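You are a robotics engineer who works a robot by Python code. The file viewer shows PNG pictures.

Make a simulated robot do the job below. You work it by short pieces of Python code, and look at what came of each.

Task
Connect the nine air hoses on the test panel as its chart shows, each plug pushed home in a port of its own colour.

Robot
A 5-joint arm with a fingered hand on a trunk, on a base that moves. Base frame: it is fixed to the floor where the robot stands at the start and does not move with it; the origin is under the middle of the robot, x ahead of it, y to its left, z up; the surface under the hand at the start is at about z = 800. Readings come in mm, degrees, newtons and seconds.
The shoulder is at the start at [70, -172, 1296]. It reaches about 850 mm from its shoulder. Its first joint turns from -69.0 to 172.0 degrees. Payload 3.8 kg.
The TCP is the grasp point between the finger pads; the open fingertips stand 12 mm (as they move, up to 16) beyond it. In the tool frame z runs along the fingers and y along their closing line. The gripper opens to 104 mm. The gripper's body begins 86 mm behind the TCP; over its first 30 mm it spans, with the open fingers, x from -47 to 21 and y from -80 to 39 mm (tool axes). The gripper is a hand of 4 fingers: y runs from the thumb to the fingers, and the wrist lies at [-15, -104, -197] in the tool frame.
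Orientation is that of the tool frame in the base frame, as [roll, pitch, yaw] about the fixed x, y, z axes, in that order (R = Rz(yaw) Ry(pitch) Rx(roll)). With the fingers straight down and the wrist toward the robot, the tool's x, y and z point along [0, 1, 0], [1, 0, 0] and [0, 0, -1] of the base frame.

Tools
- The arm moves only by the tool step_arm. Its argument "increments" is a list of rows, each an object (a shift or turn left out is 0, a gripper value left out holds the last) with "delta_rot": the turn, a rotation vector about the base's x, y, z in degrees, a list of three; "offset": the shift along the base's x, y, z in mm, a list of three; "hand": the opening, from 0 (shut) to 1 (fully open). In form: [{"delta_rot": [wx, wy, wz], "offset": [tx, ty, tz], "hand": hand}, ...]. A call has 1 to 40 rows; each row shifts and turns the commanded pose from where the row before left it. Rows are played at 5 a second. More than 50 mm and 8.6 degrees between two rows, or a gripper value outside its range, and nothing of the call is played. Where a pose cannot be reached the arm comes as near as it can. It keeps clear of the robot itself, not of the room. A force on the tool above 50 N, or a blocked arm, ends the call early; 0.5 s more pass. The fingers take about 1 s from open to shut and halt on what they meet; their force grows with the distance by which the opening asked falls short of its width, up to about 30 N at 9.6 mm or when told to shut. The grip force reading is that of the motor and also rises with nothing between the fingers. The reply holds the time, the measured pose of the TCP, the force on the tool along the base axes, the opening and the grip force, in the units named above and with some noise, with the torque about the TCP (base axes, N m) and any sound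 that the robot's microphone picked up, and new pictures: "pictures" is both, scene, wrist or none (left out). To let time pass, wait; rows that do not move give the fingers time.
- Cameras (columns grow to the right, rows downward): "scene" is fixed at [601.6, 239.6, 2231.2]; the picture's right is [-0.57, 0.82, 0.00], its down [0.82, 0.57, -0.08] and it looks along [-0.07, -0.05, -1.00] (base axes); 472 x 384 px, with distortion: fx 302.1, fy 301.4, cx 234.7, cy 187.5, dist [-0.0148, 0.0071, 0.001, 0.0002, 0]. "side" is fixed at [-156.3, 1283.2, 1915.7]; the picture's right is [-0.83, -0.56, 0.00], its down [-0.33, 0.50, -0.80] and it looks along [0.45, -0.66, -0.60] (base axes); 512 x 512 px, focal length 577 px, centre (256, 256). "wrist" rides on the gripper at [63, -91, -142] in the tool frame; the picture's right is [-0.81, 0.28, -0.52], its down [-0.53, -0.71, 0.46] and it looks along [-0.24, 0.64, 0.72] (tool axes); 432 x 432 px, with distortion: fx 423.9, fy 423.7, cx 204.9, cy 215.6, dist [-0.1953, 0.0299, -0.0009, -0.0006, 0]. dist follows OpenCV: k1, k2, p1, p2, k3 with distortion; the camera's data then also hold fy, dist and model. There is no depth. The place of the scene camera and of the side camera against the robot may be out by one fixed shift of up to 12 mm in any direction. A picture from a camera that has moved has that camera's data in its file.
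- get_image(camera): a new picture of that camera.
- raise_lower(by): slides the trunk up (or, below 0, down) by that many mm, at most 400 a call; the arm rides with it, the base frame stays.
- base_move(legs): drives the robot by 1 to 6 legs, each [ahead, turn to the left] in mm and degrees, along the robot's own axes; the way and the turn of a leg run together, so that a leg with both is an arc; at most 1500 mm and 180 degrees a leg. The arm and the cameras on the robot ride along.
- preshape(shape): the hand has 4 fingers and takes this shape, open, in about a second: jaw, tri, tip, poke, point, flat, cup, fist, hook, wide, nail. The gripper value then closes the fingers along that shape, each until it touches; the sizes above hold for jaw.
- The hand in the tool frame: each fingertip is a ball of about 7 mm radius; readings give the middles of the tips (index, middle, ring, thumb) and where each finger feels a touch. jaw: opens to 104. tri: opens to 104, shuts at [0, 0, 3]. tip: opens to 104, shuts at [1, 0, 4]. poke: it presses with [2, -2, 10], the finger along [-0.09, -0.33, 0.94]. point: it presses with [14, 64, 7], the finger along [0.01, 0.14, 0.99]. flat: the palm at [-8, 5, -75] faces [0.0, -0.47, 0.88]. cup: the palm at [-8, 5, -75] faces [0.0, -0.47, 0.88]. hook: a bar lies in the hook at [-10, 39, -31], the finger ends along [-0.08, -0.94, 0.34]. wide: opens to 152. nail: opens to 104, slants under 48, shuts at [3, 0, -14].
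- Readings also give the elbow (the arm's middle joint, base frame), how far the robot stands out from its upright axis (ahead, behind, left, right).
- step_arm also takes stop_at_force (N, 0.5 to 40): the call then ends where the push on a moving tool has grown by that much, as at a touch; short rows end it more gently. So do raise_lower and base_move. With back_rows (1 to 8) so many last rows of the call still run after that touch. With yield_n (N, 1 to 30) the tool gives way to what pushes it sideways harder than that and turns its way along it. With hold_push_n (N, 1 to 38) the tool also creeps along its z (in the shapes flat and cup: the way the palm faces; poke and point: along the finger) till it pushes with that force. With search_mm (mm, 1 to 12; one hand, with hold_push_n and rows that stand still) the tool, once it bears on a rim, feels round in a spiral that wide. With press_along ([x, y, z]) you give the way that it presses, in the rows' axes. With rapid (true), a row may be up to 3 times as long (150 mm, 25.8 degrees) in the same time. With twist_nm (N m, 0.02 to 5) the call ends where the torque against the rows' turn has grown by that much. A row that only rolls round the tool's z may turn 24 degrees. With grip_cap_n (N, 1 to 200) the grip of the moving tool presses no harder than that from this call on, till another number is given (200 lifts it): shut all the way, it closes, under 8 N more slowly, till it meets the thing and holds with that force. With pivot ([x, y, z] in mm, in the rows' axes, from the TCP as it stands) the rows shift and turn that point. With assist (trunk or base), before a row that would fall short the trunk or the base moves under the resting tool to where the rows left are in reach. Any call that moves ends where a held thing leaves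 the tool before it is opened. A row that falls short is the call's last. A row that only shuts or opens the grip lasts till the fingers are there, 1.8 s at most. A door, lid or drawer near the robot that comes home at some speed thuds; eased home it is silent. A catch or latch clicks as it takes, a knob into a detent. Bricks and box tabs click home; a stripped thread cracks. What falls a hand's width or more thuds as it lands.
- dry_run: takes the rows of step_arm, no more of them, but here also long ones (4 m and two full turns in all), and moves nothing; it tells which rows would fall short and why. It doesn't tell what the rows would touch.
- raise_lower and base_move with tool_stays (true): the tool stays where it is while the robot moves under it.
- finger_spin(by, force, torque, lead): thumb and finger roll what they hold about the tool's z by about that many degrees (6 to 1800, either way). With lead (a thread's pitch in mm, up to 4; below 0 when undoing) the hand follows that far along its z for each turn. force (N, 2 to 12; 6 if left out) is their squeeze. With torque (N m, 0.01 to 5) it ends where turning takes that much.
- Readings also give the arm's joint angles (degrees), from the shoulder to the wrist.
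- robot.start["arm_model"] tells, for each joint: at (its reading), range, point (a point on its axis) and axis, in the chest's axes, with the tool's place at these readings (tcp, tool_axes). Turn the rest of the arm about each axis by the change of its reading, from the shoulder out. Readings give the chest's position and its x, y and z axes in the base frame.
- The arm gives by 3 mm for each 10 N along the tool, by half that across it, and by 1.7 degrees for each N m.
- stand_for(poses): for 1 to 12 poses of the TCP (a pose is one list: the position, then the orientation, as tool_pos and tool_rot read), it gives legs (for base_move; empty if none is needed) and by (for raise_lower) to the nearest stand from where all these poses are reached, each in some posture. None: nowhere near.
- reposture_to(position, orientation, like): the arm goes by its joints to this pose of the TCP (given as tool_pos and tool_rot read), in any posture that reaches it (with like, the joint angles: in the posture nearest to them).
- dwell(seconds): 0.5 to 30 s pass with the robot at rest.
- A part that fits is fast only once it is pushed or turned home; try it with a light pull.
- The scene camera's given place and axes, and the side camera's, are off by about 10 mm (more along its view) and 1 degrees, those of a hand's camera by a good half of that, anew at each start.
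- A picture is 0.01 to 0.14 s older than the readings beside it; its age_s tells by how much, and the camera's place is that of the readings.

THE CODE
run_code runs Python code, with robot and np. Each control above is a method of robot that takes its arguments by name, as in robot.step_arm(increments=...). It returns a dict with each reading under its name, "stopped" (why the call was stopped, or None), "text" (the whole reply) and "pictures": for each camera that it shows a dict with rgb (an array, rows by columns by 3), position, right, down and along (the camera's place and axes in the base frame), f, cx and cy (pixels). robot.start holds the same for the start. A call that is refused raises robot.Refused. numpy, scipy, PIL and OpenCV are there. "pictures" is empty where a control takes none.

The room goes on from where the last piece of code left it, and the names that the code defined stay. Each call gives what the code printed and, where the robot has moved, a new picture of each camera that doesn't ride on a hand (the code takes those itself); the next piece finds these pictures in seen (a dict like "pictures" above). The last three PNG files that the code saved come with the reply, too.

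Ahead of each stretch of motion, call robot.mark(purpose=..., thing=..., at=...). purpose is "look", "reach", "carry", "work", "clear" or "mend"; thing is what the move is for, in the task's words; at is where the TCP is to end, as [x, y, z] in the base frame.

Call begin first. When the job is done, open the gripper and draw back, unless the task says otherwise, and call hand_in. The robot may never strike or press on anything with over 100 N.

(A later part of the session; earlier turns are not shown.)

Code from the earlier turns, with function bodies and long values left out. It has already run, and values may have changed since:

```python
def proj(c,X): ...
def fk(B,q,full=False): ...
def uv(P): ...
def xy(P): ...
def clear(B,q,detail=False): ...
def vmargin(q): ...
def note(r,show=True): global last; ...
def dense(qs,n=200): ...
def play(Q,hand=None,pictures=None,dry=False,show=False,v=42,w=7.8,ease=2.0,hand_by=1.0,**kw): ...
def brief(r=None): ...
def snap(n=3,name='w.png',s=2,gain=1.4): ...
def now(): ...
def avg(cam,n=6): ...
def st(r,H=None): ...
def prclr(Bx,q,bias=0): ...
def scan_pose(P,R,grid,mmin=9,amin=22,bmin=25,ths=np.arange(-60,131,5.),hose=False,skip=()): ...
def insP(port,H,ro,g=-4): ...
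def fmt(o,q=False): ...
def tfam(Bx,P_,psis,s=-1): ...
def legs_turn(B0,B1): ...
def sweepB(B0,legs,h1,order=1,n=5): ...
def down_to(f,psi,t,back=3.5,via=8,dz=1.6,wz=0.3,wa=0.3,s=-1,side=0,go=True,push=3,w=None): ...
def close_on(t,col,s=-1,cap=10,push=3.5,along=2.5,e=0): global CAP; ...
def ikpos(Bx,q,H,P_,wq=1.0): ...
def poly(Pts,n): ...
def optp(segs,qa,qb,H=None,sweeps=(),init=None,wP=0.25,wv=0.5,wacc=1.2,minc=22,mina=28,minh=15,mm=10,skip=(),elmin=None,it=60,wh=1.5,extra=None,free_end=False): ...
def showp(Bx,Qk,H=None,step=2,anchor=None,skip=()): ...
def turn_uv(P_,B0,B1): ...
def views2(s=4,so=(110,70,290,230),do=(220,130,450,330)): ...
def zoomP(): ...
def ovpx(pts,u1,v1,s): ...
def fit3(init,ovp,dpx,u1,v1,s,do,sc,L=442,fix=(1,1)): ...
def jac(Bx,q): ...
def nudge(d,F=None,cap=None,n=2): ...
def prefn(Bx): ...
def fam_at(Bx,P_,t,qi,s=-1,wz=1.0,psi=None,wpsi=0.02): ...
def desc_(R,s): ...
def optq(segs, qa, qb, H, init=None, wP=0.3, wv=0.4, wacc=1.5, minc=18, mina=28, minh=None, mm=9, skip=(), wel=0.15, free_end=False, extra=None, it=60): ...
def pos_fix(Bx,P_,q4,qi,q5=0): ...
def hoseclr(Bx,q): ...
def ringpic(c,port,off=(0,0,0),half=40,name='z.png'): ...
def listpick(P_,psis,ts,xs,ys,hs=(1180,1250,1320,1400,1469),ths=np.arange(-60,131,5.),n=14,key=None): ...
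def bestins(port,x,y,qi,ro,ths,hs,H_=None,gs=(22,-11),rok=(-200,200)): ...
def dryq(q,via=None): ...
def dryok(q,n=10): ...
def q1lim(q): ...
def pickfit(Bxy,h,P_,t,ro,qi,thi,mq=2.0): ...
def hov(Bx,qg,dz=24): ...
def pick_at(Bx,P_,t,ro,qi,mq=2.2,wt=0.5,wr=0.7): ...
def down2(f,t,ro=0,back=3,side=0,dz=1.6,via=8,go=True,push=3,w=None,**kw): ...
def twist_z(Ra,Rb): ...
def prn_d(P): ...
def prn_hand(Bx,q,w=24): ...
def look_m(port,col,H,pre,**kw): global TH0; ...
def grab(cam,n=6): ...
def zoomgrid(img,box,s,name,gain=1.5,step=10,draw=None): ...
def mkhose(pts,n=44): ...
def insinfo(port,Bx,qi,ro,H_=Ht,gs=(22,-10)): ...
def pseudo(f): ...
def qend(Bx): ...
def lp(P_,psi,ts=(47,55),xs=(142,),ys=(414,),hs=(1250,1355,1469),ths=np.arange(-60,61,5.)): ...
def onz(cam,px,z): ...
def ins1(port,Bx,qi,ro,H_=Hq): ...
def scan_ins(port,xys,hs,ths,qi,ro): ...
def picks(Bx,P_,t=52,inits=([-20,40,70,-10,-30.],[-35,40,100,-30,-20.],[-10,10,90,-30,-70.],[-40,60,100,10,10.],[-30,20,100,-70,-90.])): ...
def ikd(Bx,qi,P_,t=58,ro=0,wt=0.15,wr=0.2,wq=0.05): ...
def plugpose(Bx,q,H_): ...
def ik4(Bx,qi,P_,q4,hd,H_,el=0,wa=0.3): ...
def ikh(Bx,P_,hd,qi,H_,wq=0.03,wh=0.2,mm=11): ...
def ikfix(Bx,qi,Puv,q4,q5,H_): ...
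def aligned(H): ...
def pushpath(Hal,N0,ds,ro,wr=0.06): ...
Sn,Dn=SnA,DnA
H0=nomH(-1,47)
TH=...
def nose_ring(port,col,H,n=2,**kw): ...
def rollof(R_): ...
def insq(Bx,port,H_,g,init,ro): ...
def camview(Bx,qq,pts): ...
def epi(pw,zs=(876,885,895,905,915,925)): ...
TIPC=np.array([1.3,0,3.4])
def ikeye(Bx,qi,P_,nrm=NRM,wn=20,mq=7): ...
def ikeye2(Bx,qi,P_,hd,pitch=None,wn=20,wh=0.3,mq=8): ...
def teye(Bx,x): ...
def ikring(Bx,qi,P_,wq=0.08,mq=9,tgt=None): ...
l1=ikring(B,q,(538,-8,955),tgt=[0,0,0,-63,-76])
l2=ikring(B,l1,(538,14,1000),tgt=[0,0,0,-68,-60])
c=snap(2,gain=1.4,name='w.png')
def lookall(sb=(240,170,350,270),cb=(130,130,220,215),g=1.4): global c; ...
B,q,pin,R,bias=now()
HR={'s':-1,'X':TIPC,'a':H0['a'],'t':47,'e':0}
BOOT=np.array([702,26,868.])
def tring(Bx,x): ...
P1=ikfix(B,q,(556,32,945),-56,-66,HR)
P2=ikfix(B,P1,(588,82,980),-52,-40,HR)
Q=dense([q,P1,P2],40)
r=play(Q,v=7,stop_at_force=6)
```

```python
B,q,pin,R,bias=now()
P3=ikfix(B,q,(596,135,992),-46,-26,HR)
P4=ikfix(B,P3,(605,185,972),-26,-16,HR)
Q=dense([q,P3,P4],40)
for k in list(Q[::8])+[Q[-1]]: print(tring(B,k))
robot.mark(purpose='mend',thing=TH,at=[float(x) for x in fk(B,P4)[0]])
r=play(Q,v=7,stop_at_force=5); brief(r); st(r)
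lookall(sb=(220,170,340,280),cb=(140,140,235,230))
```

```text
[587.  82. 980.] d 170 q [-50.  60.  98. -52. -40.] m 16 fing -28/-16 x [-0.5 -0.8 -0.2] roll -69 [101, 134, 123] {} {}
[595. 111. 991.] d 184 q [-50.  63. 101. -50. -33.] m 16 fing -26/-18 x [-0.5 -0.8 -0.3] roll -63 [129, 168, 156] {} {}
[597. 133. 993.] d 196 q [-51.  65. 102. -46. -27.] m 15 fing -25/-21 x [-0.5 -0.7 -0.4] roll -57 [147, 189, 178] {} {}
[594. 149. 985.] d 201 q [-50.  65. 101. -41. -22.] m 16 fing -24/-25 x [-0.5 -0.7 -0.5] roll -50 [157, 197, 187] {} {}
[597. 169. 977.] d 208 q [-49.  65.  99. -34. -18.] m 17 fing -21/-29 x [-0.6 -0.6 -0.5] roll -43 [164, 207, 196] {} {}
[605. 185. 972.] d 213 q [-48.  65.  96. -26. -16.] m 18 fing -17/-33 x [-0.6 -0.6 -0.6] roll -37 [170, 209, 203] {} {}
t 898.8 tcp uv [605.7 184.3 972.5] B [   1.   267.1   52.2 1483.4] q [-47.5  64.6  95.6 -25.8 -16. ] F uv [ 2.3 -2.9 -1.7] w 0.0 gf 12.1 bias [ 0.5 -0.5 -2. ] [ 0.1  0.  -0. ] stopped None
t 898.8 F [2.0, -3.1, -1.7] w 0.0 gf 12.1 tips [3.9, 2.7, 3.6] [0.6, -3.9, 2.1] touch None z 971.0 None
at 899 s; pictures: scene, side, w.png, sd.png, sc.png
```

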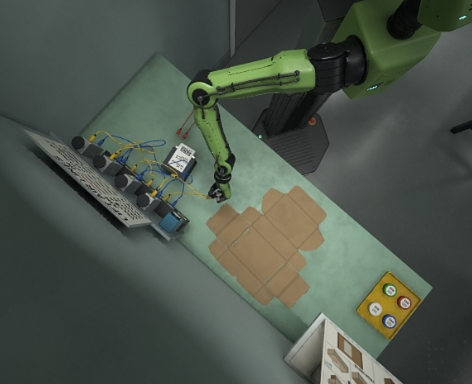

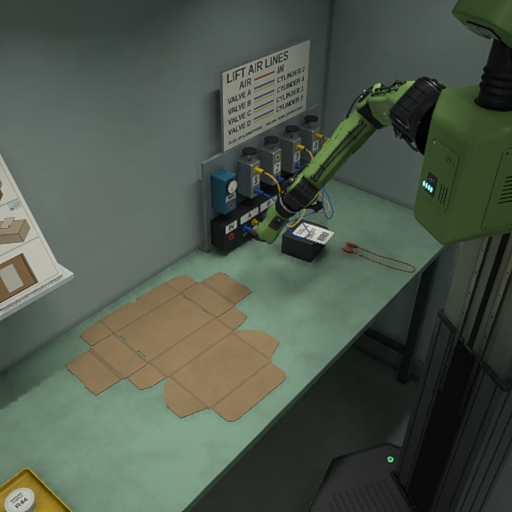

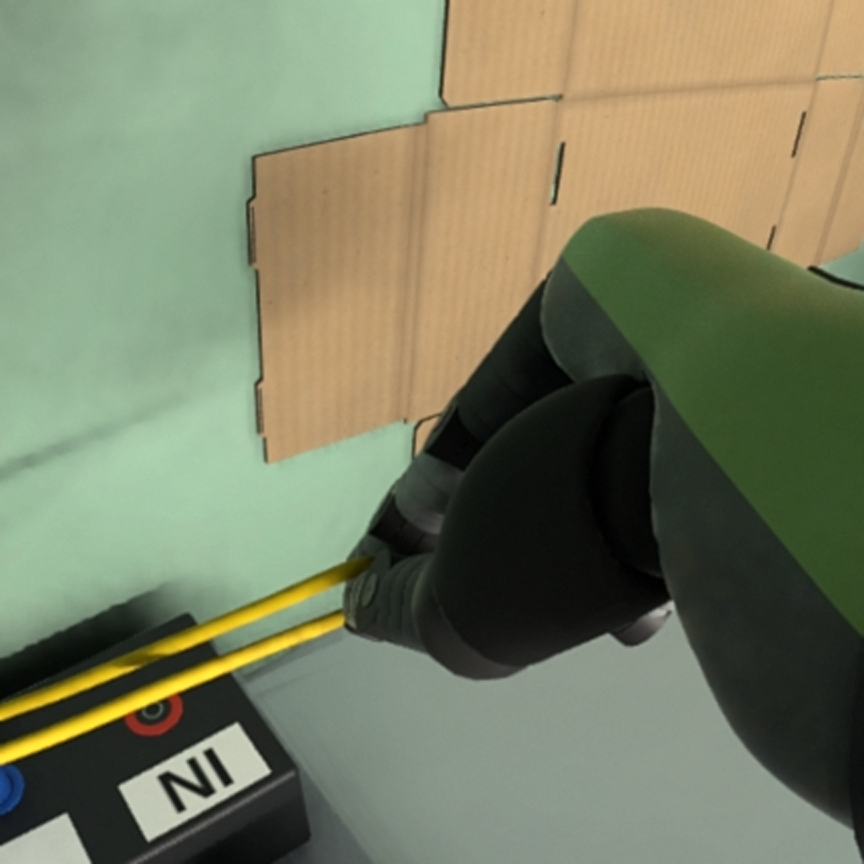

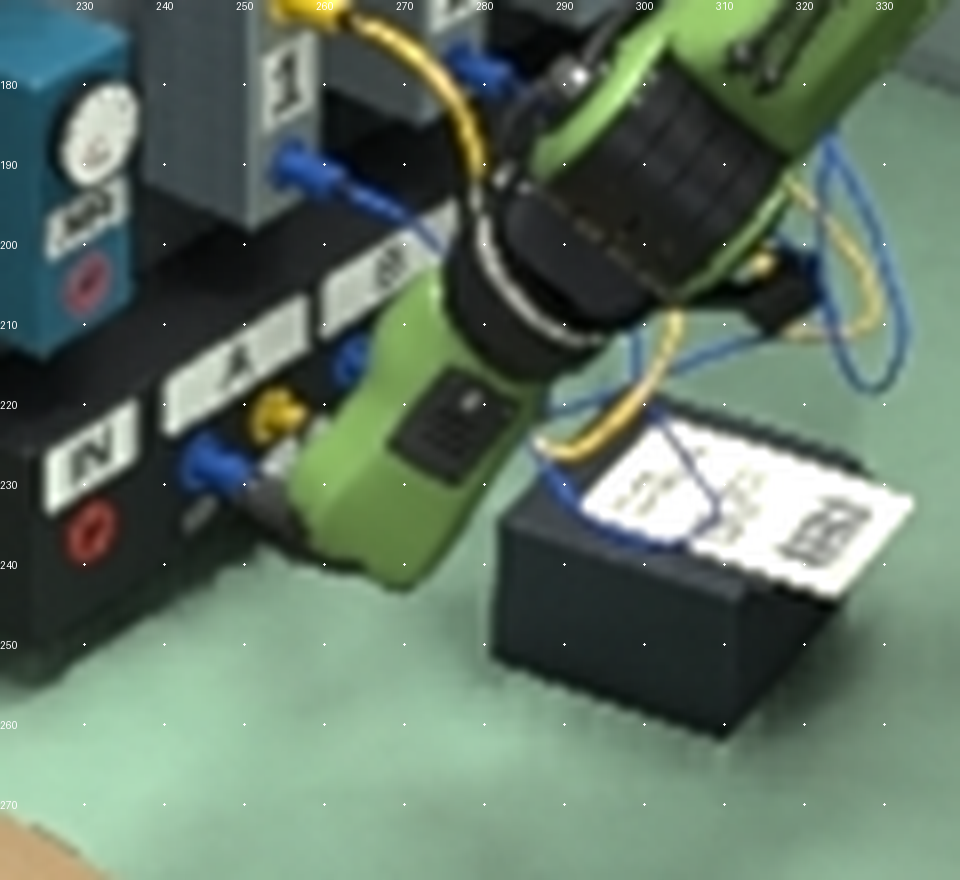

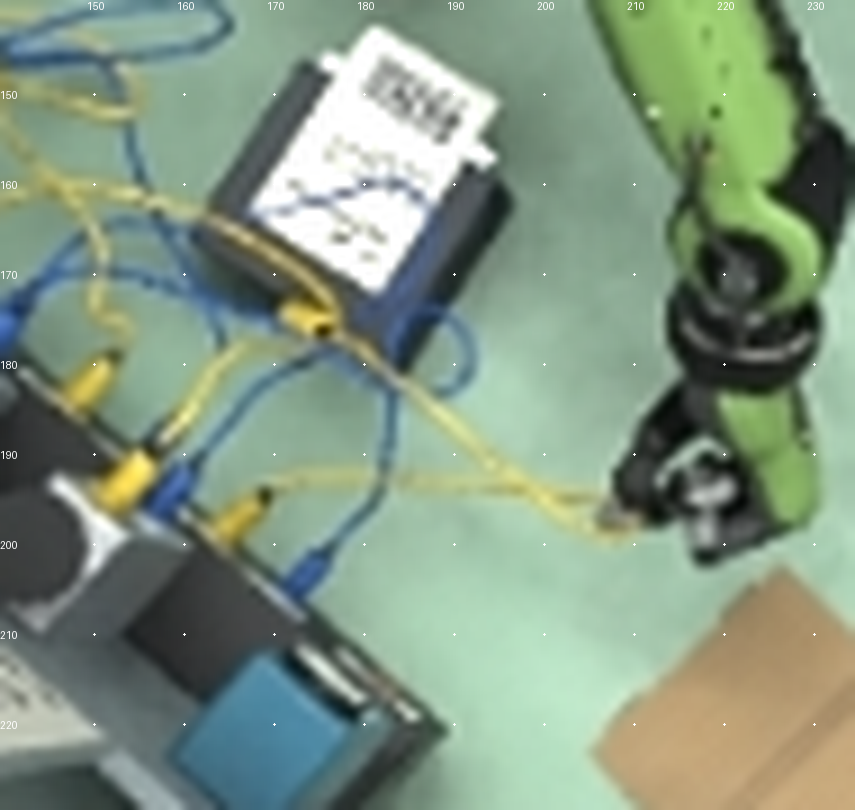

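```python
B,q,pin,R,bias=now()
P5=ikfix(B,q,(628,203,942),-8,-14,HR)
P6=ikfix(B,P5,(652,222,900),6,-14,HR)
Q=dense([q,P5,P6],40)
for k in list(Q[::8])+[Q[-1]]: print(tring(B,k))
robot.mark(purpose='mend',thing=TH,at=[float(x) for x in fk(B,P6)[0]])
r=play(Q,v=7,stop_at_force=5.5); brief(r); st(r)
lookall(sb=(220,170,340,280),cb=(140,140,235,230))
```

```text
[607. 183. 972.] d 211 q [-48.  65.  96. -26. -16.] m 18 fing -17/-33 x [-0.6 -0.6 -0.6] roll -37 [168, 208, 202] {} {}
[616. 194. 958.] d 209 q [-43.  61.  90. -17. -15.] m 23 fing -14/-36 x [-0.6 -0.5 -0.6] roll -29 [166, 192, 183] {} {}
[626. 202. 945.] d 206 q [-39.  57.  83.  -9. -14.] m 27 fing -11/-38 x [-0.6 -0.4 -0.7] roll -22 [164, 177, 167] {} {}
[637. 208. 931.] d 203 q [-34.  53.  77.  -3. -14.] m 32 fing -9/-39 x [-0.6 -0.3 -0.7] roll -16 [150, 164, 153] {} {}
[646. 215. 916.] d 203 q [-28.  49.  70.   2. -14.] m 38 fing -8/-40 x [-0.7 -0.2 -0.7] roll -11 [138, 156, 143] {} {}
[652. 222. 900.] d 205 q [-23.  45.  63.   6. -14.] m 43 fing -8/-41 x [-0.7 -0.1 -0.7] roll -7 [134, 155, 140] {} {}
t 903.2 tcp uv [648.3 223.5 903.1] B [   0.2  266.3   52.2 1482.7] q [-23.6  45.2  63.8   5.8 -14. ] F uv [ 0.1 -1.3  0. ] w 0.0 gf 12.2 bias [-0.4  0.8 -0.2] [ 0.1 -0.2  0.1] stopped None
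t 903.2 F [0.0, -1.3, 0.0] w 0.0 gf 12.2 tips [3.9, 2.7, 3.6] [0.6, -3.9, 2.1] touch None z 900.5 None
at 904 s; pictures: scene, side, w.png, sd.png, sc.png
```

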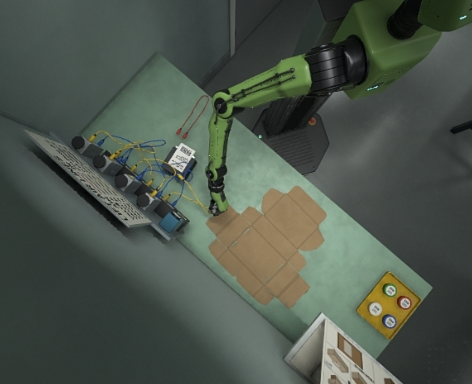

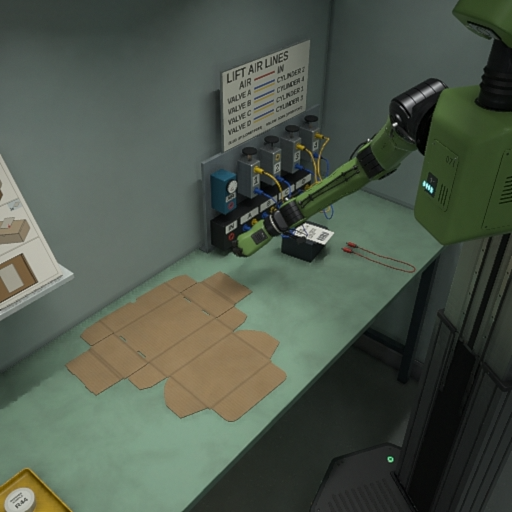

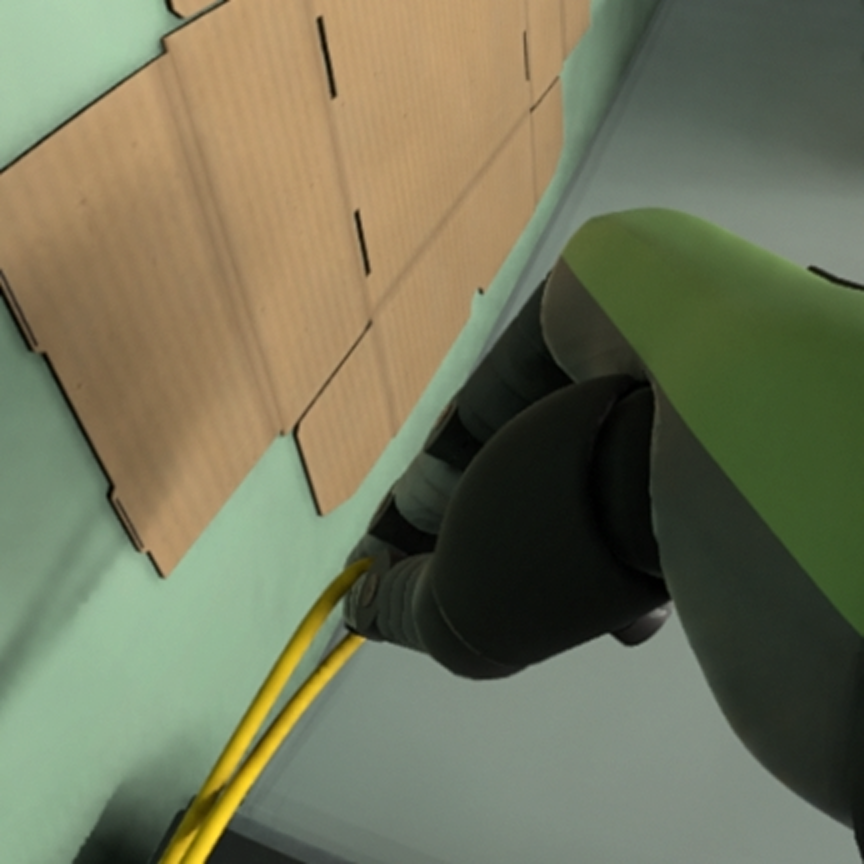

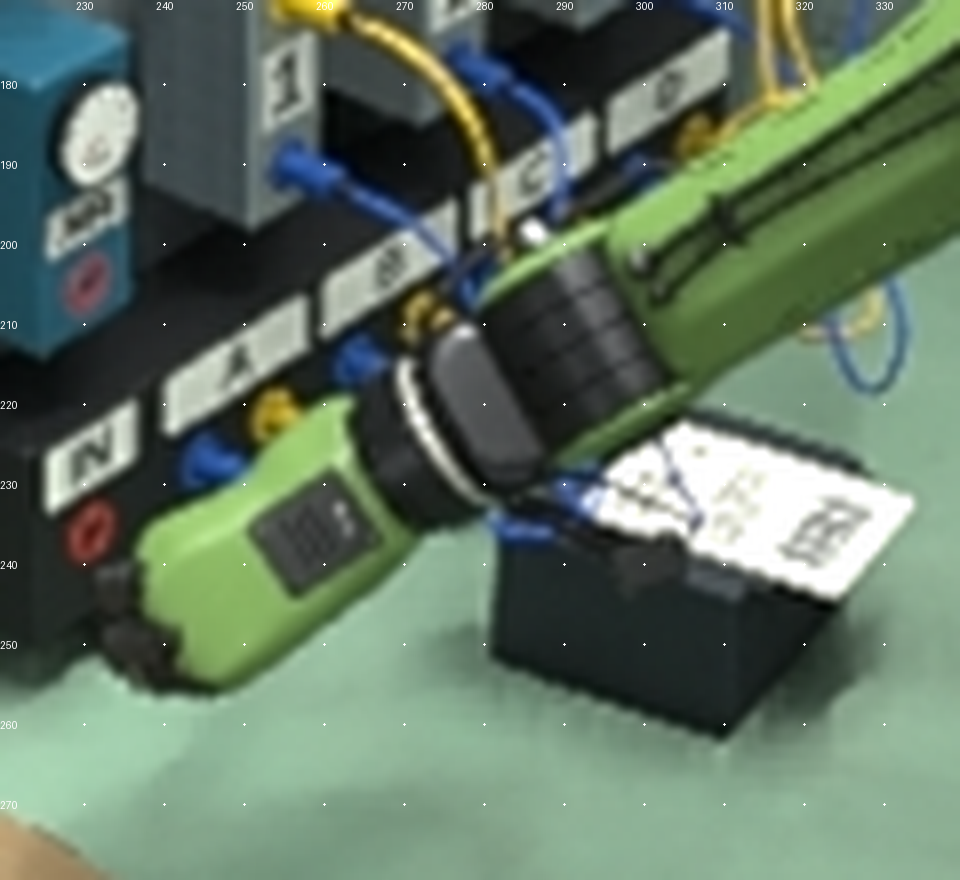

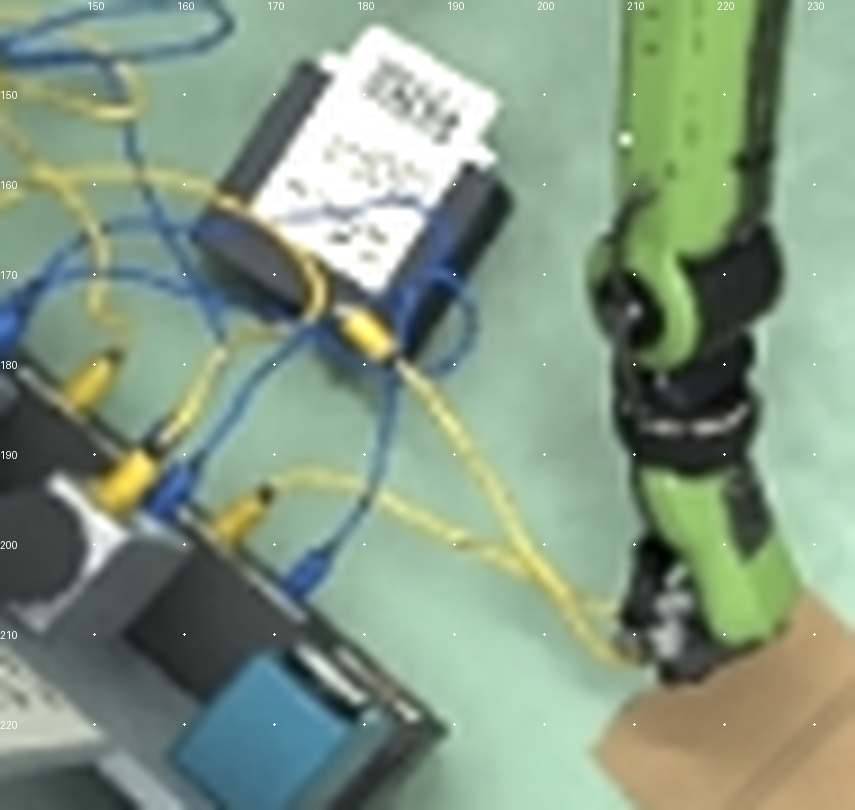

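```python
B,q,pin,R,bias=now()
P7=ikfix(B,q,(676,227,897),16,-15,HR); print(tring(B,P7))
Bl=B.copy(); Bl[3]-=74; print(tring(Bl,P7))
robot.mark(purpose='mend',thing=TH,at=[float(x) for x in fk(Bl,P7)[0]])
r=play(dense([q,P7],20),v=7,stop_at_force=5); brief(r)
if not r['stopped']:
    r=note(robot.raise_lower(by=-72.0,stop_at_force=5),False); brief(r); print(r.get('heard'))
lookall(sb=(220,170,340,280),cb=(140,140,235,230))
```

```text
[676. 227. 897.] d 205 q [-17.  43.  52.  16. -15.] m 49 fing -5/-39 x [-0.6  0.  -0.8] roll -2 [125, 149, 133] {} {}
[676. 227. 823.] d 208 q [-17.  43.  52.  16. -15.] m 49 fing -5/-39 x [-0.6  0.  -0.8] roll -2 [107, 136, 118] {'table_hand': 29} {}
t 905.5 tcp uv [672.8 227.1 898.1] B [   0.2  266.4   52.2 1482.7] q [-16.3  42.9  51.8  16.1 -15. ] F uv [ 0.5 -1.2 -0.8] w 0.0 gf 11.8 bias [-1.2 -0.5 -0.9] [-0.  -0.   0.1] stopped None
t 910.5 tcp uv [673.5 227.1 827.8] B [  -1.2  267.8   52.2 1412.7] q [-16.   42.7  51.   16.6 -15.4] F uv [ 0.2 -1.1  0.1] w 0.0 gf 11.7 bias [ 0.9 -0.1  0.5] [-0.   0.1 -0. ] stopped None
None
at 910 s; pictures: scene, side, w.png, sd.png, sc.png
```

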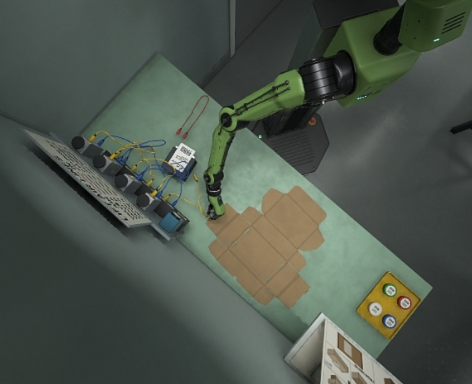

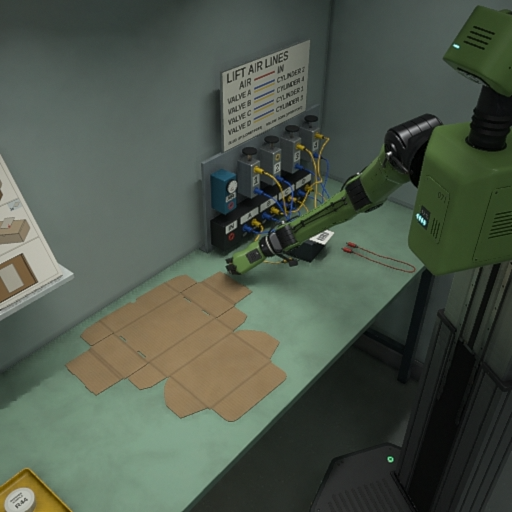

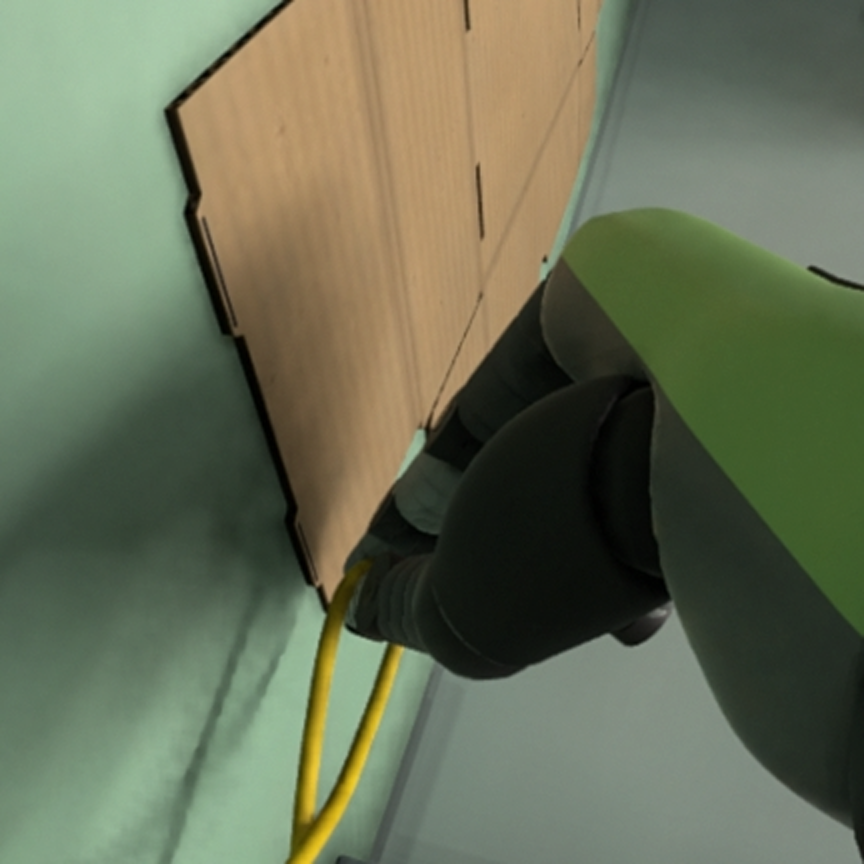

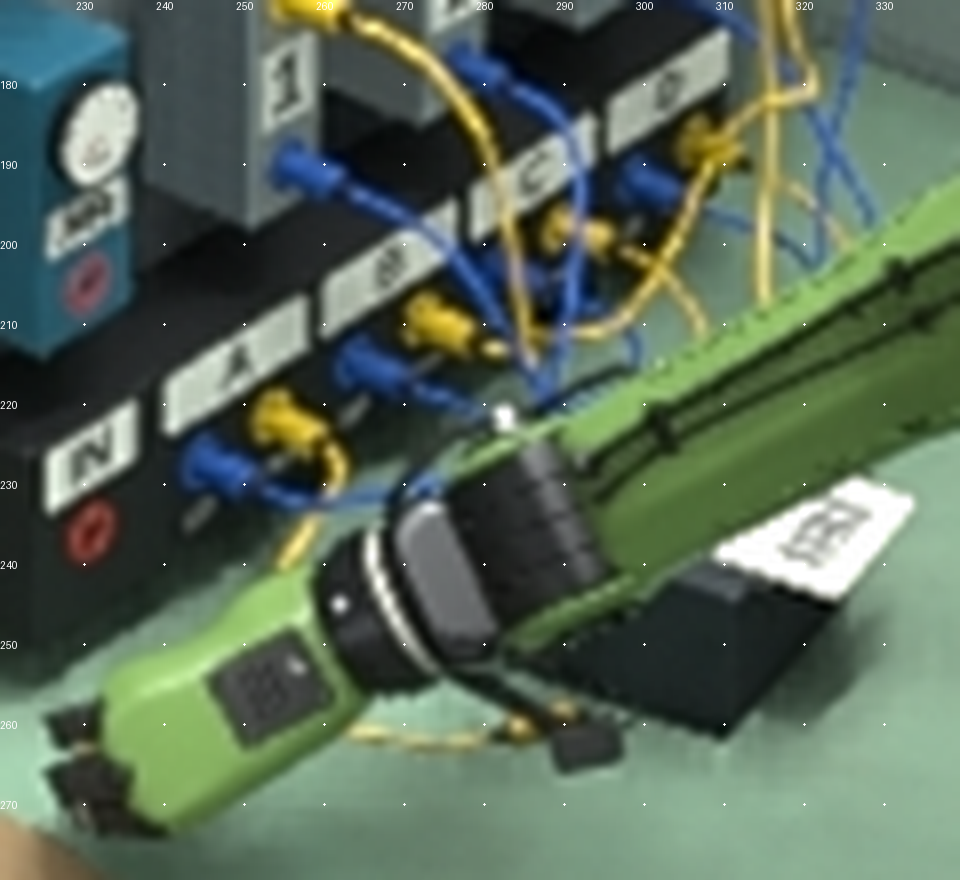

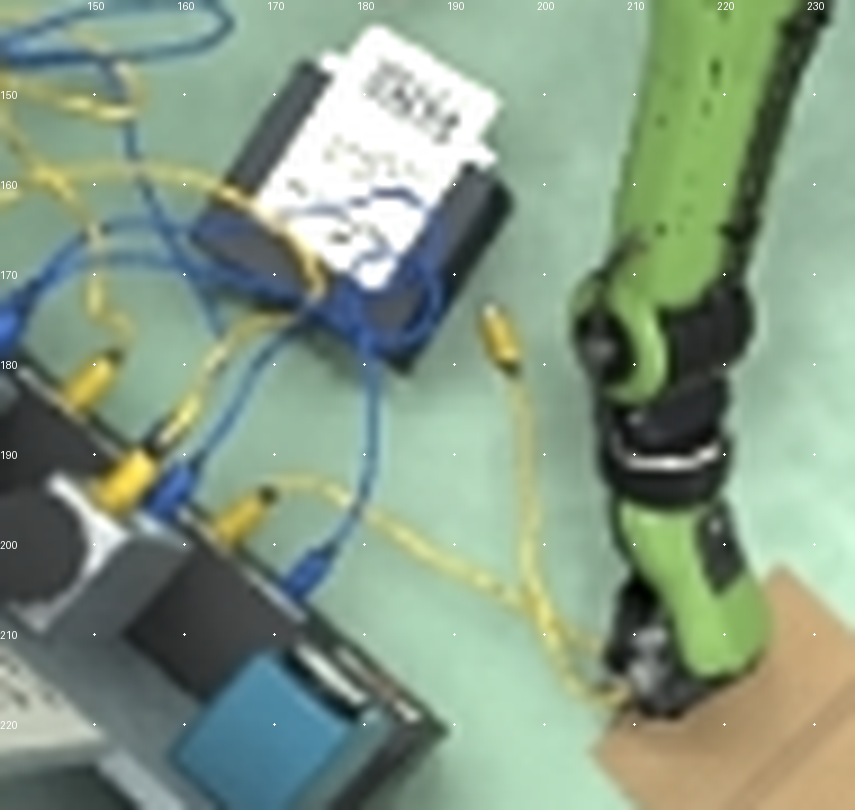

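```python
print(onz(Sn,(195,177),807),onz(Sn,(196.5,181),807),onz(Sn,(198,198),803),onz(Dn,(287,259.5),807))
B,q,pin,R,bias=now()
for P_ in ((640,160),(610,130),(570,130),(520,140),(470,160)):
    for th in (52.2,45,38):
        s=''
        for h in (1290,1350,1410):
            Bx=np.array([B[0],B[1],th,h])
            for qq,d in picks(Bx,P_,53):
                cl=clear(Bx,qq,True); mc=min([v for k,v in cl.items() if not k.startswith('table')]+[99])
                s+=' | h%d hd(uv) %.0f q4 %.0f m %.0f prn %d cl %d'%(h,d[0]+5.6,qq[3],vmargin(qq[None])[0],min(a for a,b in prn_hand(Bx,qq)),mc)
        print(P_,th,s)
```

```text
[578.56  53.98 807.  ] [588.04  71.91 807.  ] [643.29 130.07 803.  ] [580.07  55.06 807.  ]
(640, 160) 52.2  | h1290 hd(uv) 31 q4 57 m 28 prn -40 cl -49 | h1350 hd(uv) 17 q4 45 m 36 prn -9 cl -23 | h1410 hd(uv) 4 q4 40 m 34 prn 28 cl 15
(640, 160) 45  | h1290 hd(uv) 20 q4 38 m 30 prn -17 cl -30 | h1350 hd(uv) 5 q4 25 m 39 prn 25 cl 12 | h1410 hd(uv) -5 q4 24 m 47 prn 56 cl 31
(640, 160) 38  | h1290 hd(uv) 0 q4 8 m 37 prn 40 cl 22 | h1350 hd(uv) -10 q4 4 m 47 prn 69 cl 42 | h1410 hd(uv) -15 q4 11 m 54 prn 79 cl 52
(610, 130) 52.2  | h1290 hd(uv) 36 q4 66 m 24 prn -35 cl -45 | h1350 hd(uv) 22 q4 54 m 32 prn -11 cl -7 | h1410 hd(uv) 8 q4 49 m 31 prn 15 cl 3
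(610, 130) 45  | h1290 hd(uv) 28 q4 50 m 26 prn -14 cl -21 | h1350 hd(uv) 12 q4 37 m 34 prn 10 cl 0 | h1410 hd(uv) 0 q4 32 m 44 prn 27 cl 14
(610, 130) 38  | h1290 hd(uv) 13 q4 28 m 30 prn 8 cl -1 | h1350 hd(uv) -2 q4 16 m 39 prn 31 cl 18 | h1410 hd(uv) -10 q4 17 m 49 prn 46 cl 32
(570, 130) 52.2  | h1290 hd(uv) -119 q4 -108 m 7 prn 85 cl 99 | h1290 hd(uv) 44 q4 69 m 19 prn -16 cl -27 | h1350 hd(uv) 29 q4 57 m 26 prn -1 cl -8 | h1410 hd(uv) 15 q4 51 m 37 prn 19 cl 10
(570, 130) 45  | h1290 hd(uv) 36 q4 55 m 21 prn -13 cl -15 | h1350 hd(uv) 19 q4 41 m 28 prn 12 cl 4 | h1410 hd(uv) 6 q4 36 m 38 prn 34 cl 23
(570, 130) 38  | h1290 hd(uv) 23 q4 36 m 25 prn 7 cl 0 | h1350 hd(uv) 6 q4 22 m 33 prn 35 cl 24 | h1410 hd(uv) -4 q4 20 m 43 prn 54 cl 42
(520, 140) 52.2  | h1290 hd(uv) 52 q4 69 m 11 prn -14 cl -11 | h1350 hd(uv) 36 q4 57 m 20 prn 19 cl 16 | h1410 hd(uv) 22 q4 51 m 30 prn 43 cl 39
(520, 140) 45  | h1290 hd(uv) 44 q4 56 m 14 prn 1 cl 1 | h1350 hd(uv) 26 q4 43 m 22 prn 35 cl 31 | h1410 hd(uv) 13 q4 37 m 32 prn 61 cl 52
(520, 140) 38  | h1290 hd(uv) 32 q4 40 m 18 prn 25 cl 21 | h1350 hd(uv) 13 q4 26 m 26 prn 60 cl 51 | h1410 hd(uv) 1 q4 22 m 36 prn 79 cl 99
(470, 160) 52.2  | h1290 hd(uv) 58 q4 67 m 7 prn 16 cl 4 | h1350 hd(uv) 41 q4 53 m 14 prn 52 cl 39 | h1410 hd(uv) 26 q4 48 m 24 prn 81 cl 99
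(470, 160) 45  | h1290 hd(uv) 51 q4 54 m 8 prn 27 cl 20 | h1350 hd(uv) 31 q4 40 m 17 prn 72 cl 99 | h1410 hd(uv) 16 q4 34 m 26 prn 101 cl 99
(470, 160) 38  | h1290 hd(uv) 38 q4 39 m 13 prn 57 cl 44 | h1350 hd(uv) 17 q4 24 m 22 prn 99 cl 99 | h1410 hd(uv) 5 q4 21 m 31 prn 122 cl 99
at 910 s; pictures: none, as the robot has not moved
```

```python
Bu=B.copy(); Bu[3]=1483
Y1=ikfix(Bu,q,(668,205,960),20,-12,HR)
for q4,q5 in ((25,-10),(40,-8),(0,-15),(-15,-20),(55,-5)):
    Y2=ikfix(Bu,Y1,(655,160,1012),q4,q5,HR); Y3=ikfix(Bu,Y2,(650,138,1030),q4,q5,HR)
    print(tring(Bu,Y2)); print(tring(Bu,Y3))
    for P_ in ((600,150,995),(560,150,930),(535,140,880)): print('   ',tring(Bu,ikfix(Bu,Y3,P_,q4,q5,HR)))
print(tring(Bu,q),tring(Bu,Y1))
```

```text
[ 657.  161. 1009.] d 200 q [-67.  91.  72.  25. -10.] m -1 fing 11/-49 x [-0.3 -0.9 -0.4] roll -31 [181, 233, 223] {} {}
[ 661.  142. 1007.] d 186 q [-68.  91.  71.  25. -10.] m -2 fing 8/-48 x [-0.3 -0.9 -0.4] roll -33 [166, 221, 212] {} {}
    [603. 152. 985.] d 198 q [-71.  91.  77.  25. -10.] m -5 fing 12/-55 x [-0.3 -0.9 -0.3] roll -27 [157, 200, 188] {} {}
    [560. 150. 930.] d 198 q [-100.  123.   73.   25.  -10.] m -34 fing -4/-67 x [ 0.2 -1.   0.1] roll -22 [127, 157, 141] {} {}
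    [535. 140. 880.] d 203 q [-114.  135.   66.   25.  -10.] m -48 fing -14/-69 x [ 0.4 -0.9  0.2] roll -16 [106, 132, 115] {} {}
[ 655.  160. 1012.] d 202 q [-51.  75.  63.  40.  -8.] m 15 fing 21/-46 x [-0.5 -0.6 -0.6] roll -14 [180, 209, 210] {} {}
[ 654.  139. 1022.] d 197 q [-68.  91.  64.  40.  -8.] m -2 fing 16/-55 x [-0.3 -0.8 -0.4] roll -24 [177, 229, 221] {} {}
    [600. 150. 995.] d 205 q [-81. 104.  69.  40.  -8.] m -15 fing 15/-66 x [-0.2 -1.  -0.2] roll -21 [164, 200, 188] {} {}
    [560. 150. 930.] d 198 q [-105.  128.   63.   40.   -8.] m -39 fing -20/-74 x [ 0.2 -1.   0.2] roll -13 [127, 157, 141] {} {}
    [535. 140. 880.] d 203 q [-119.  138.   55.   40.   -8.] m -53 fing -36/-73 x [ 0.4 -0.9  0.3] roll -7 [106, 135, 117] {} {}
[ 660.  162. 1001.] d 195 q [-67.  91.  83.   0. -15.] m -1 fing 1/-37 x [-0.2 -0.9 -0.4] roll -46 [175, 224, 213] {} {}
[ 664.  143. 1000.] d 180 q [-68.  91.  82.   0. -15.] m -2 fing -1/-36 x [-0.3 -0.9 -0.3] roll -47 [160, 210, 200] {} {}
    [606. 153. 978.] d 194 q [-71.  91.  88.   0. -15.] m -5 fing 2/-43 x [-0.3 -0.9 -0.3] roll -42 [154, 194, 181] {} {}
    [560. 150. 930.] d 198 q [-97. 120.  86.   0. -15.] m -31 fing 4/-54 x [ 0.2 -1.   0.1] roll -35 [125, 152, 137] {} {}
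    [535. 140. 880.] d 203 q [-112.  133.   79.    0.  -15.] m -46 fing 4/-58 x [ 0.5 -0.9  0.2] roll -28 [100, 125, 109] {} {}
[ 657.  161. 1007.] d 199 q [-67.  90.  90. -15. -20.] m -1 fing -2/-29 x [-0.2 -0.9 -0.3] roll -55 [175, 220, 208] {} {}
[ 662.  142. 1006.] d 185 q [-68.  90.  88. -15. -20.] m -2 fing -4/-29 x [-0.2 -0.9 -0.3] roll -57 [160, 206, 195] {} {}
    [604. 152. 984.] d 198 q [-71.  90.  95. -15. -20.] m -5 fing -1/-36 x [-0.2 -1.  -0.2] roll -51 [154, 191, 179] {} {}
    [560. 150. 930.] d 198 q [-100.  121.   91.  -15.  -20.] m -34 fing 8/-47 x [ 0.3 -0.9  0.2] roll -41 [122, 146, 131] {} {}
    [535. 140. 880.] d 203 q [-114.  134.   84.  -15.  -20.] m -48 fing 12/-52 x [ 0.5 -0.8  0.3] roll -33 [93, 115, 99] {} {}
[ 655.  160. 1012.] d 202 q [-39.  64.  50.  55.  -5.] m 27 fing 29/-42 x [-0.6 -0.3 -0.7] roll 2 [167, 167, 168] {} {}
[ 650.  138. 1030.] d 204 q [-50.  74.  54.  55.  -5.] m 16 fing 30/-49 x [-0.6 -0.5 -0.6] roll -7 [180, 218, 220] {} {}
    [600. 150. 995.] d 205 q [-48.  66.  57.  55.  -5.] m 18 fing 35/-49 x [-0.6 -0.4 -0.7] roll 2 [151, 161, 163] {} {}
    [560. 150. 930.] d 198 q [-38.  50.  50.  55.  -5.] m 28 fing 31/-47 x [-0.7 -0.1 -0.7] roll 12 [100, 85, 93] {} {}
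    [535. 140. 880.] d 203 q [-32.  41.  42.  55.  -5.] m 34 fing 24/-48 x [-0.8  0.1 -0.6] roll 14 [69, 77, 73] {} {}
[674. 227. 894.] d 205 q [-16.  43.  51.  17. -15.] m 49 fing -5/-39 x [-0.6  0.  -0.8] roll -2 [125, 148, 133] {} {} [668. 205. 960.] d 204 q [-33.  57.  65.  20. -12.] m 33 fing 6/-38 x [-0.6 -0.3 -0.8] roll -8 [137, 149, 141] {} {}
at 910 s; pictures: none, as the robot has not moved
```

```python
Y1=ikfix(Bu,q,(668,205,960),34,-10,HR); Y2=ikfix(Bu,Y1,(655,162,1010),52,-6,HR); Y3=ikfix(Bu,Y2,(645,140,1028),58,-5,HR)
for k in dense([q,Y1,Y2,Y3],30)[::5]: print(tring(Bu,k))
robot.mark(purpose='mend',thing=TH,at=[float(x) for x in fk(Bu,Y3)[0]])
r=note(robot.raise_lower(by=float(1483-B[3])),False); brief(r)
B,q,pin,R,bias=now()
r=play(dense([q,Y1,Y2,Y3],40),v=8,stop_at_force=5.5); brief(r)
lookall(sb=(200,170,330,290),cb=(150,145,235,230))
```

```text
[674. 227. 894.] d 205 q [-16.  43.  51.  17. -15.] m 49 fing -5/-39 x [-0.6  0.  -0.8] roll -2 [125, 148, 133] {} {}
[675. 220. 926.] d 205 q [-22.  48.  54.  24. -13.] m 44 fing 4/-38 x [-0.6 -0.  -0.8] roll -0 [116, 136, 123] {} {}
[670. 210. 952.] d 205 q [-27.  53.  56.  32. -11.] m 39 fing 12/-38 x [-0.6 -0.1 -0.8] roll 1 [117, 131, 122] {} {}
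[664. 192. 976.] d 202 q [-32.  58.  55.  40.  -9.] m 34 fing 19/-39 x [-0.6 -0.2 -0.8] roll 0 [129, 137, 132] {} {}
[ 658.  172. 1000.] d 201 q [-38.  63.  53.  48.  -7.] m 28 fing 25/-41 x [-0.6 -0.3 -0.8] roll -0 [155, 156, 156] {} {}
[ 651.  154. 1018.] d 203 q [-43.  67.  52.  55.  -6.] m 23 fing 30/-44 x [-0.6 -0.4 -0.7] roll -1 [176, 183, 185] {} {}
t 911.9 tcp uv [672.6 228.8 897.7] B [   0.4  266.2   52.2 1480. ] q [-16.7  43.2  52.4  15.8 -14.7] F uv [ 1.1 -0.5  0.4] w 0.0 gf 11.7 bias [-1.5  1.7 -0.2] [0.1 0.1 0.1] stopped None
t 919.3 tcp uv [ 645.5  138.1 1029.6] B [   0.   266.3   52.2 1480.7] q [-47.1  70.7  51.5  58.4  -5.2] F uv [ 0.2 -1.5 -1.1] w 0.0 gf 12.2 bias [0.6 0.7 0.1] [ 0. -0. -0.] stopped None
at 920 s; pictures: scene, side, w.png, sd.png, sc.png
```

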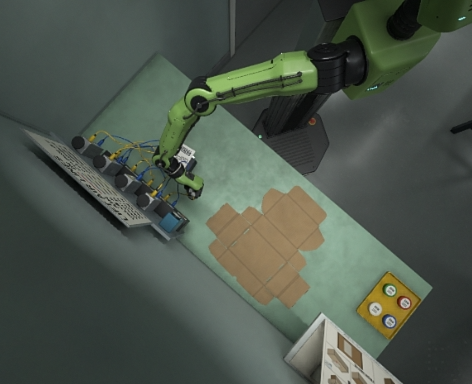

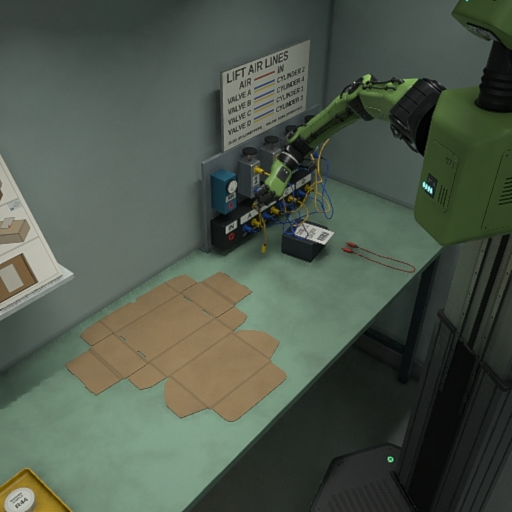

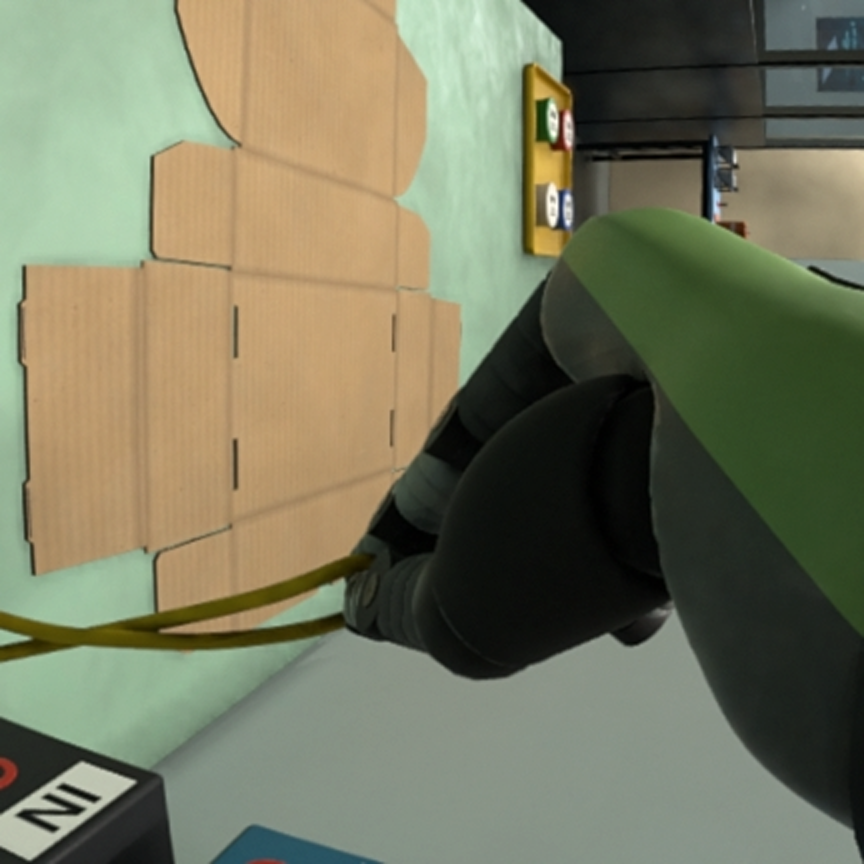

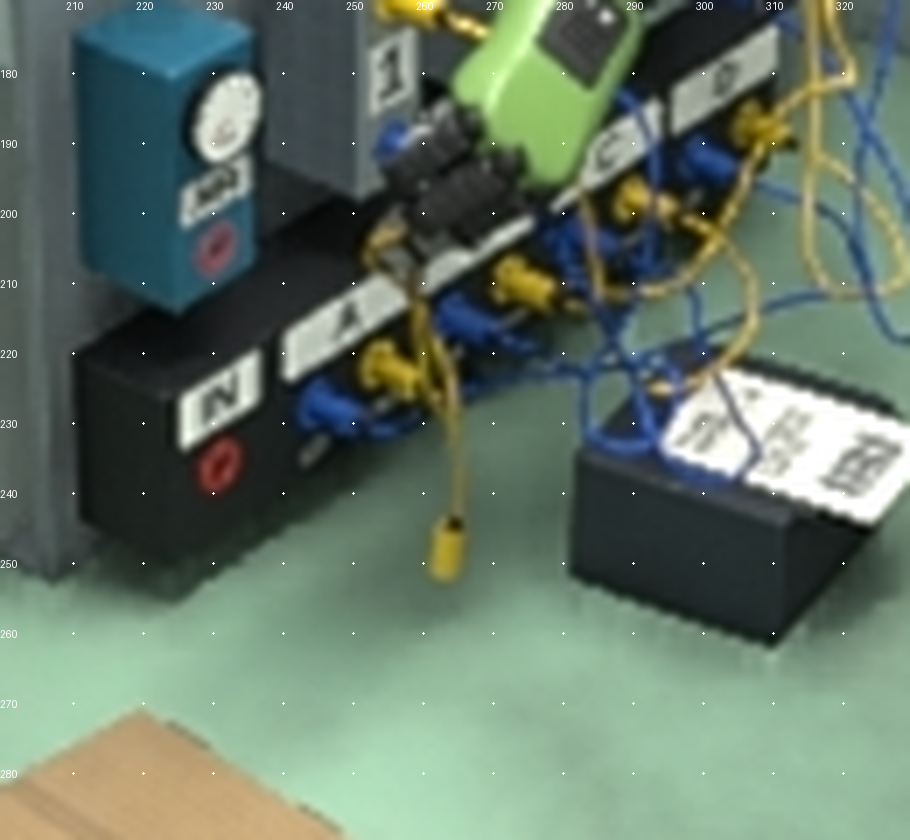

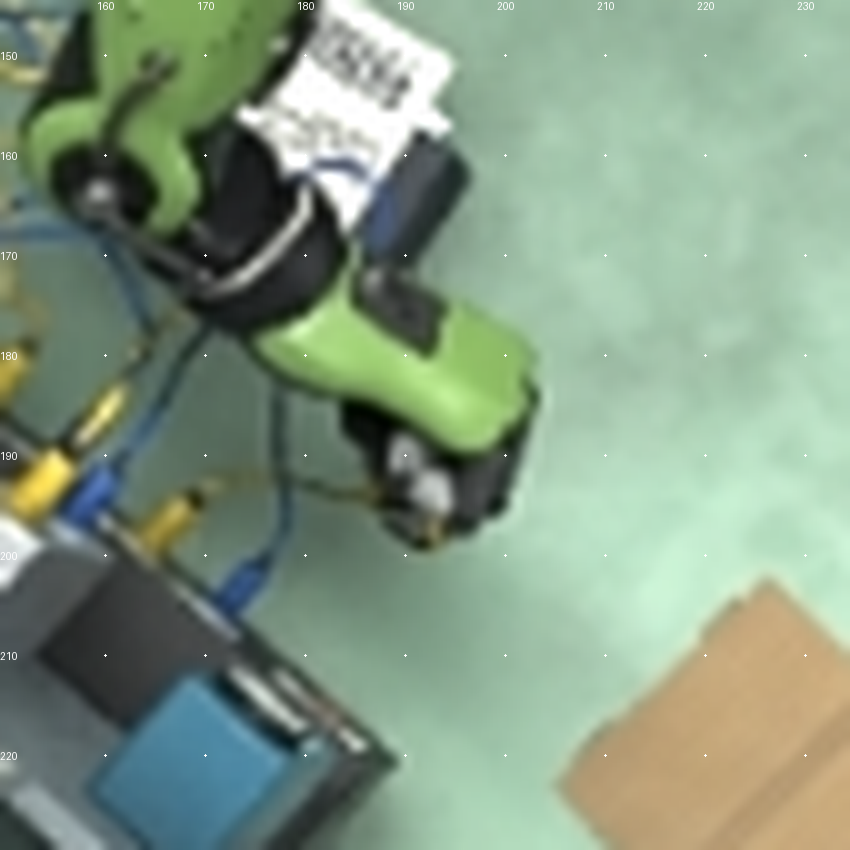

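```python
for z in (820,835,850,865,880): print(z,onz(Dn,(263.3,248),z).round(0))
print(np.round(proj(Dn,xy([647,140,1028]))),np.round(proj(Dn,xy([647,140,850]))))
```

```text
820 [667.  69. 820.]
835 [654.  86. 835.]
850 [641. 102. 850.]
865 [628. 118. 865.]
880 [615. 135. 880.]
[255. 204.] [254. 253.]
at 920 s; pictures: none, as the robot has not moved
```

```python
B,q,pin,R,bias=now()
Z1=ikfix(B,q,(652,173,1000),54,-5,HR); Z2=ikfix(B,Z1,(603,152,975),54,-5,HR); Z3=ikfix(B,Z2,(562,128,930),50,-8,HR)
Q=dense([q,Z1,Z2,Z3],60)
for k in list(Q[::8])+[Q[-1]]: print(tring(B,k))
robot.mark(purpose='mend',thing=TH,at=[float(x) for x in fk(B,Z3)[0]])
r=play(Q,v=7,stop_at_force=5.5); brief(r)
lookall(sb=(200,190,330,300),cb=(150,145,235,230))
```

```text
[ 646.  138. 1026.] d 202 q [-47.  71.  52.  58.  -5.] m 19 fing 32/-47 x [-0.6 -0.5 -0.7] roll -3 [174, 202, 204] {} {}
[ 657.  158. 1021.] d 207 q [-41.  67.  51.  56.  -5.] m 25 fing 31/-43 x [-0.6 -0.3 -0.7] roll 0 [180, 182, 184] {} {}
[ 659.  169. 1013.] d 208 q [-38.  64.  51.  55.  -5.] m 28 fing 30/-41 x [-0.6 -0.3 -0.8] roll 3 [163, 165, 166] {} {}
[ 655.  173. 1003.] d 205 q [-36.  62.  50.  54.  -5.] m 30 fing 30/-41 x [-0.6 -0.2 -0.8] roll 4 [151, 152, 152] {} {}
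[642. 169. 994.] d 200 q [-37.  61.  51.  54.  -5.] m 29 fing 30/-42 x [-0.6 -0.2 -0.7] roll 5 [144, 142, 143] {} {}
[610. 155. 979.] d 193 q [-42.  60.  54.  54.  -5.] m 24 fing 32/-46 x [-0.7 -0.3 -0.7] roll 5 [138, 133, 134] {} {}
[595. 147. 967.] d 190 q [-43.  59.  54.  53.  -5.] m 23 fing 31/-47 x [-0.7 -0.3 -0.7] roll 5 [128, 123, 125] {} {}
[572. 134. 941.] d 184 q [-43.  55.  54.  51.  -7.] m 23 fing 28/-48 x [-0.7 -0.2 -0.7] roll 5 [104, 101, 108] {} {}
[562. 128. 930.] d 184 q [-43.  53.  54.  50.  -8.] m 23 fing 26/-48 x [-0.7 -0.2 -0.7] roll 4 [94, 93, 103] {} {}
t 927.8 tcp uv [559.8 129.5 933.2] B [  -0.4  266.6   52.2 1481. ] q [-43.2  53.1  55.   49.6  -7.9] F uv [ 0.2 -0.2  0.5] w 0.0 gf 12.6 bias [ 0.1  0.2 -0.3] [-0.   0.1 -0.1] stopped None
at 930 s; pictures: scene, side, w.png, sd.png, sc.png
```

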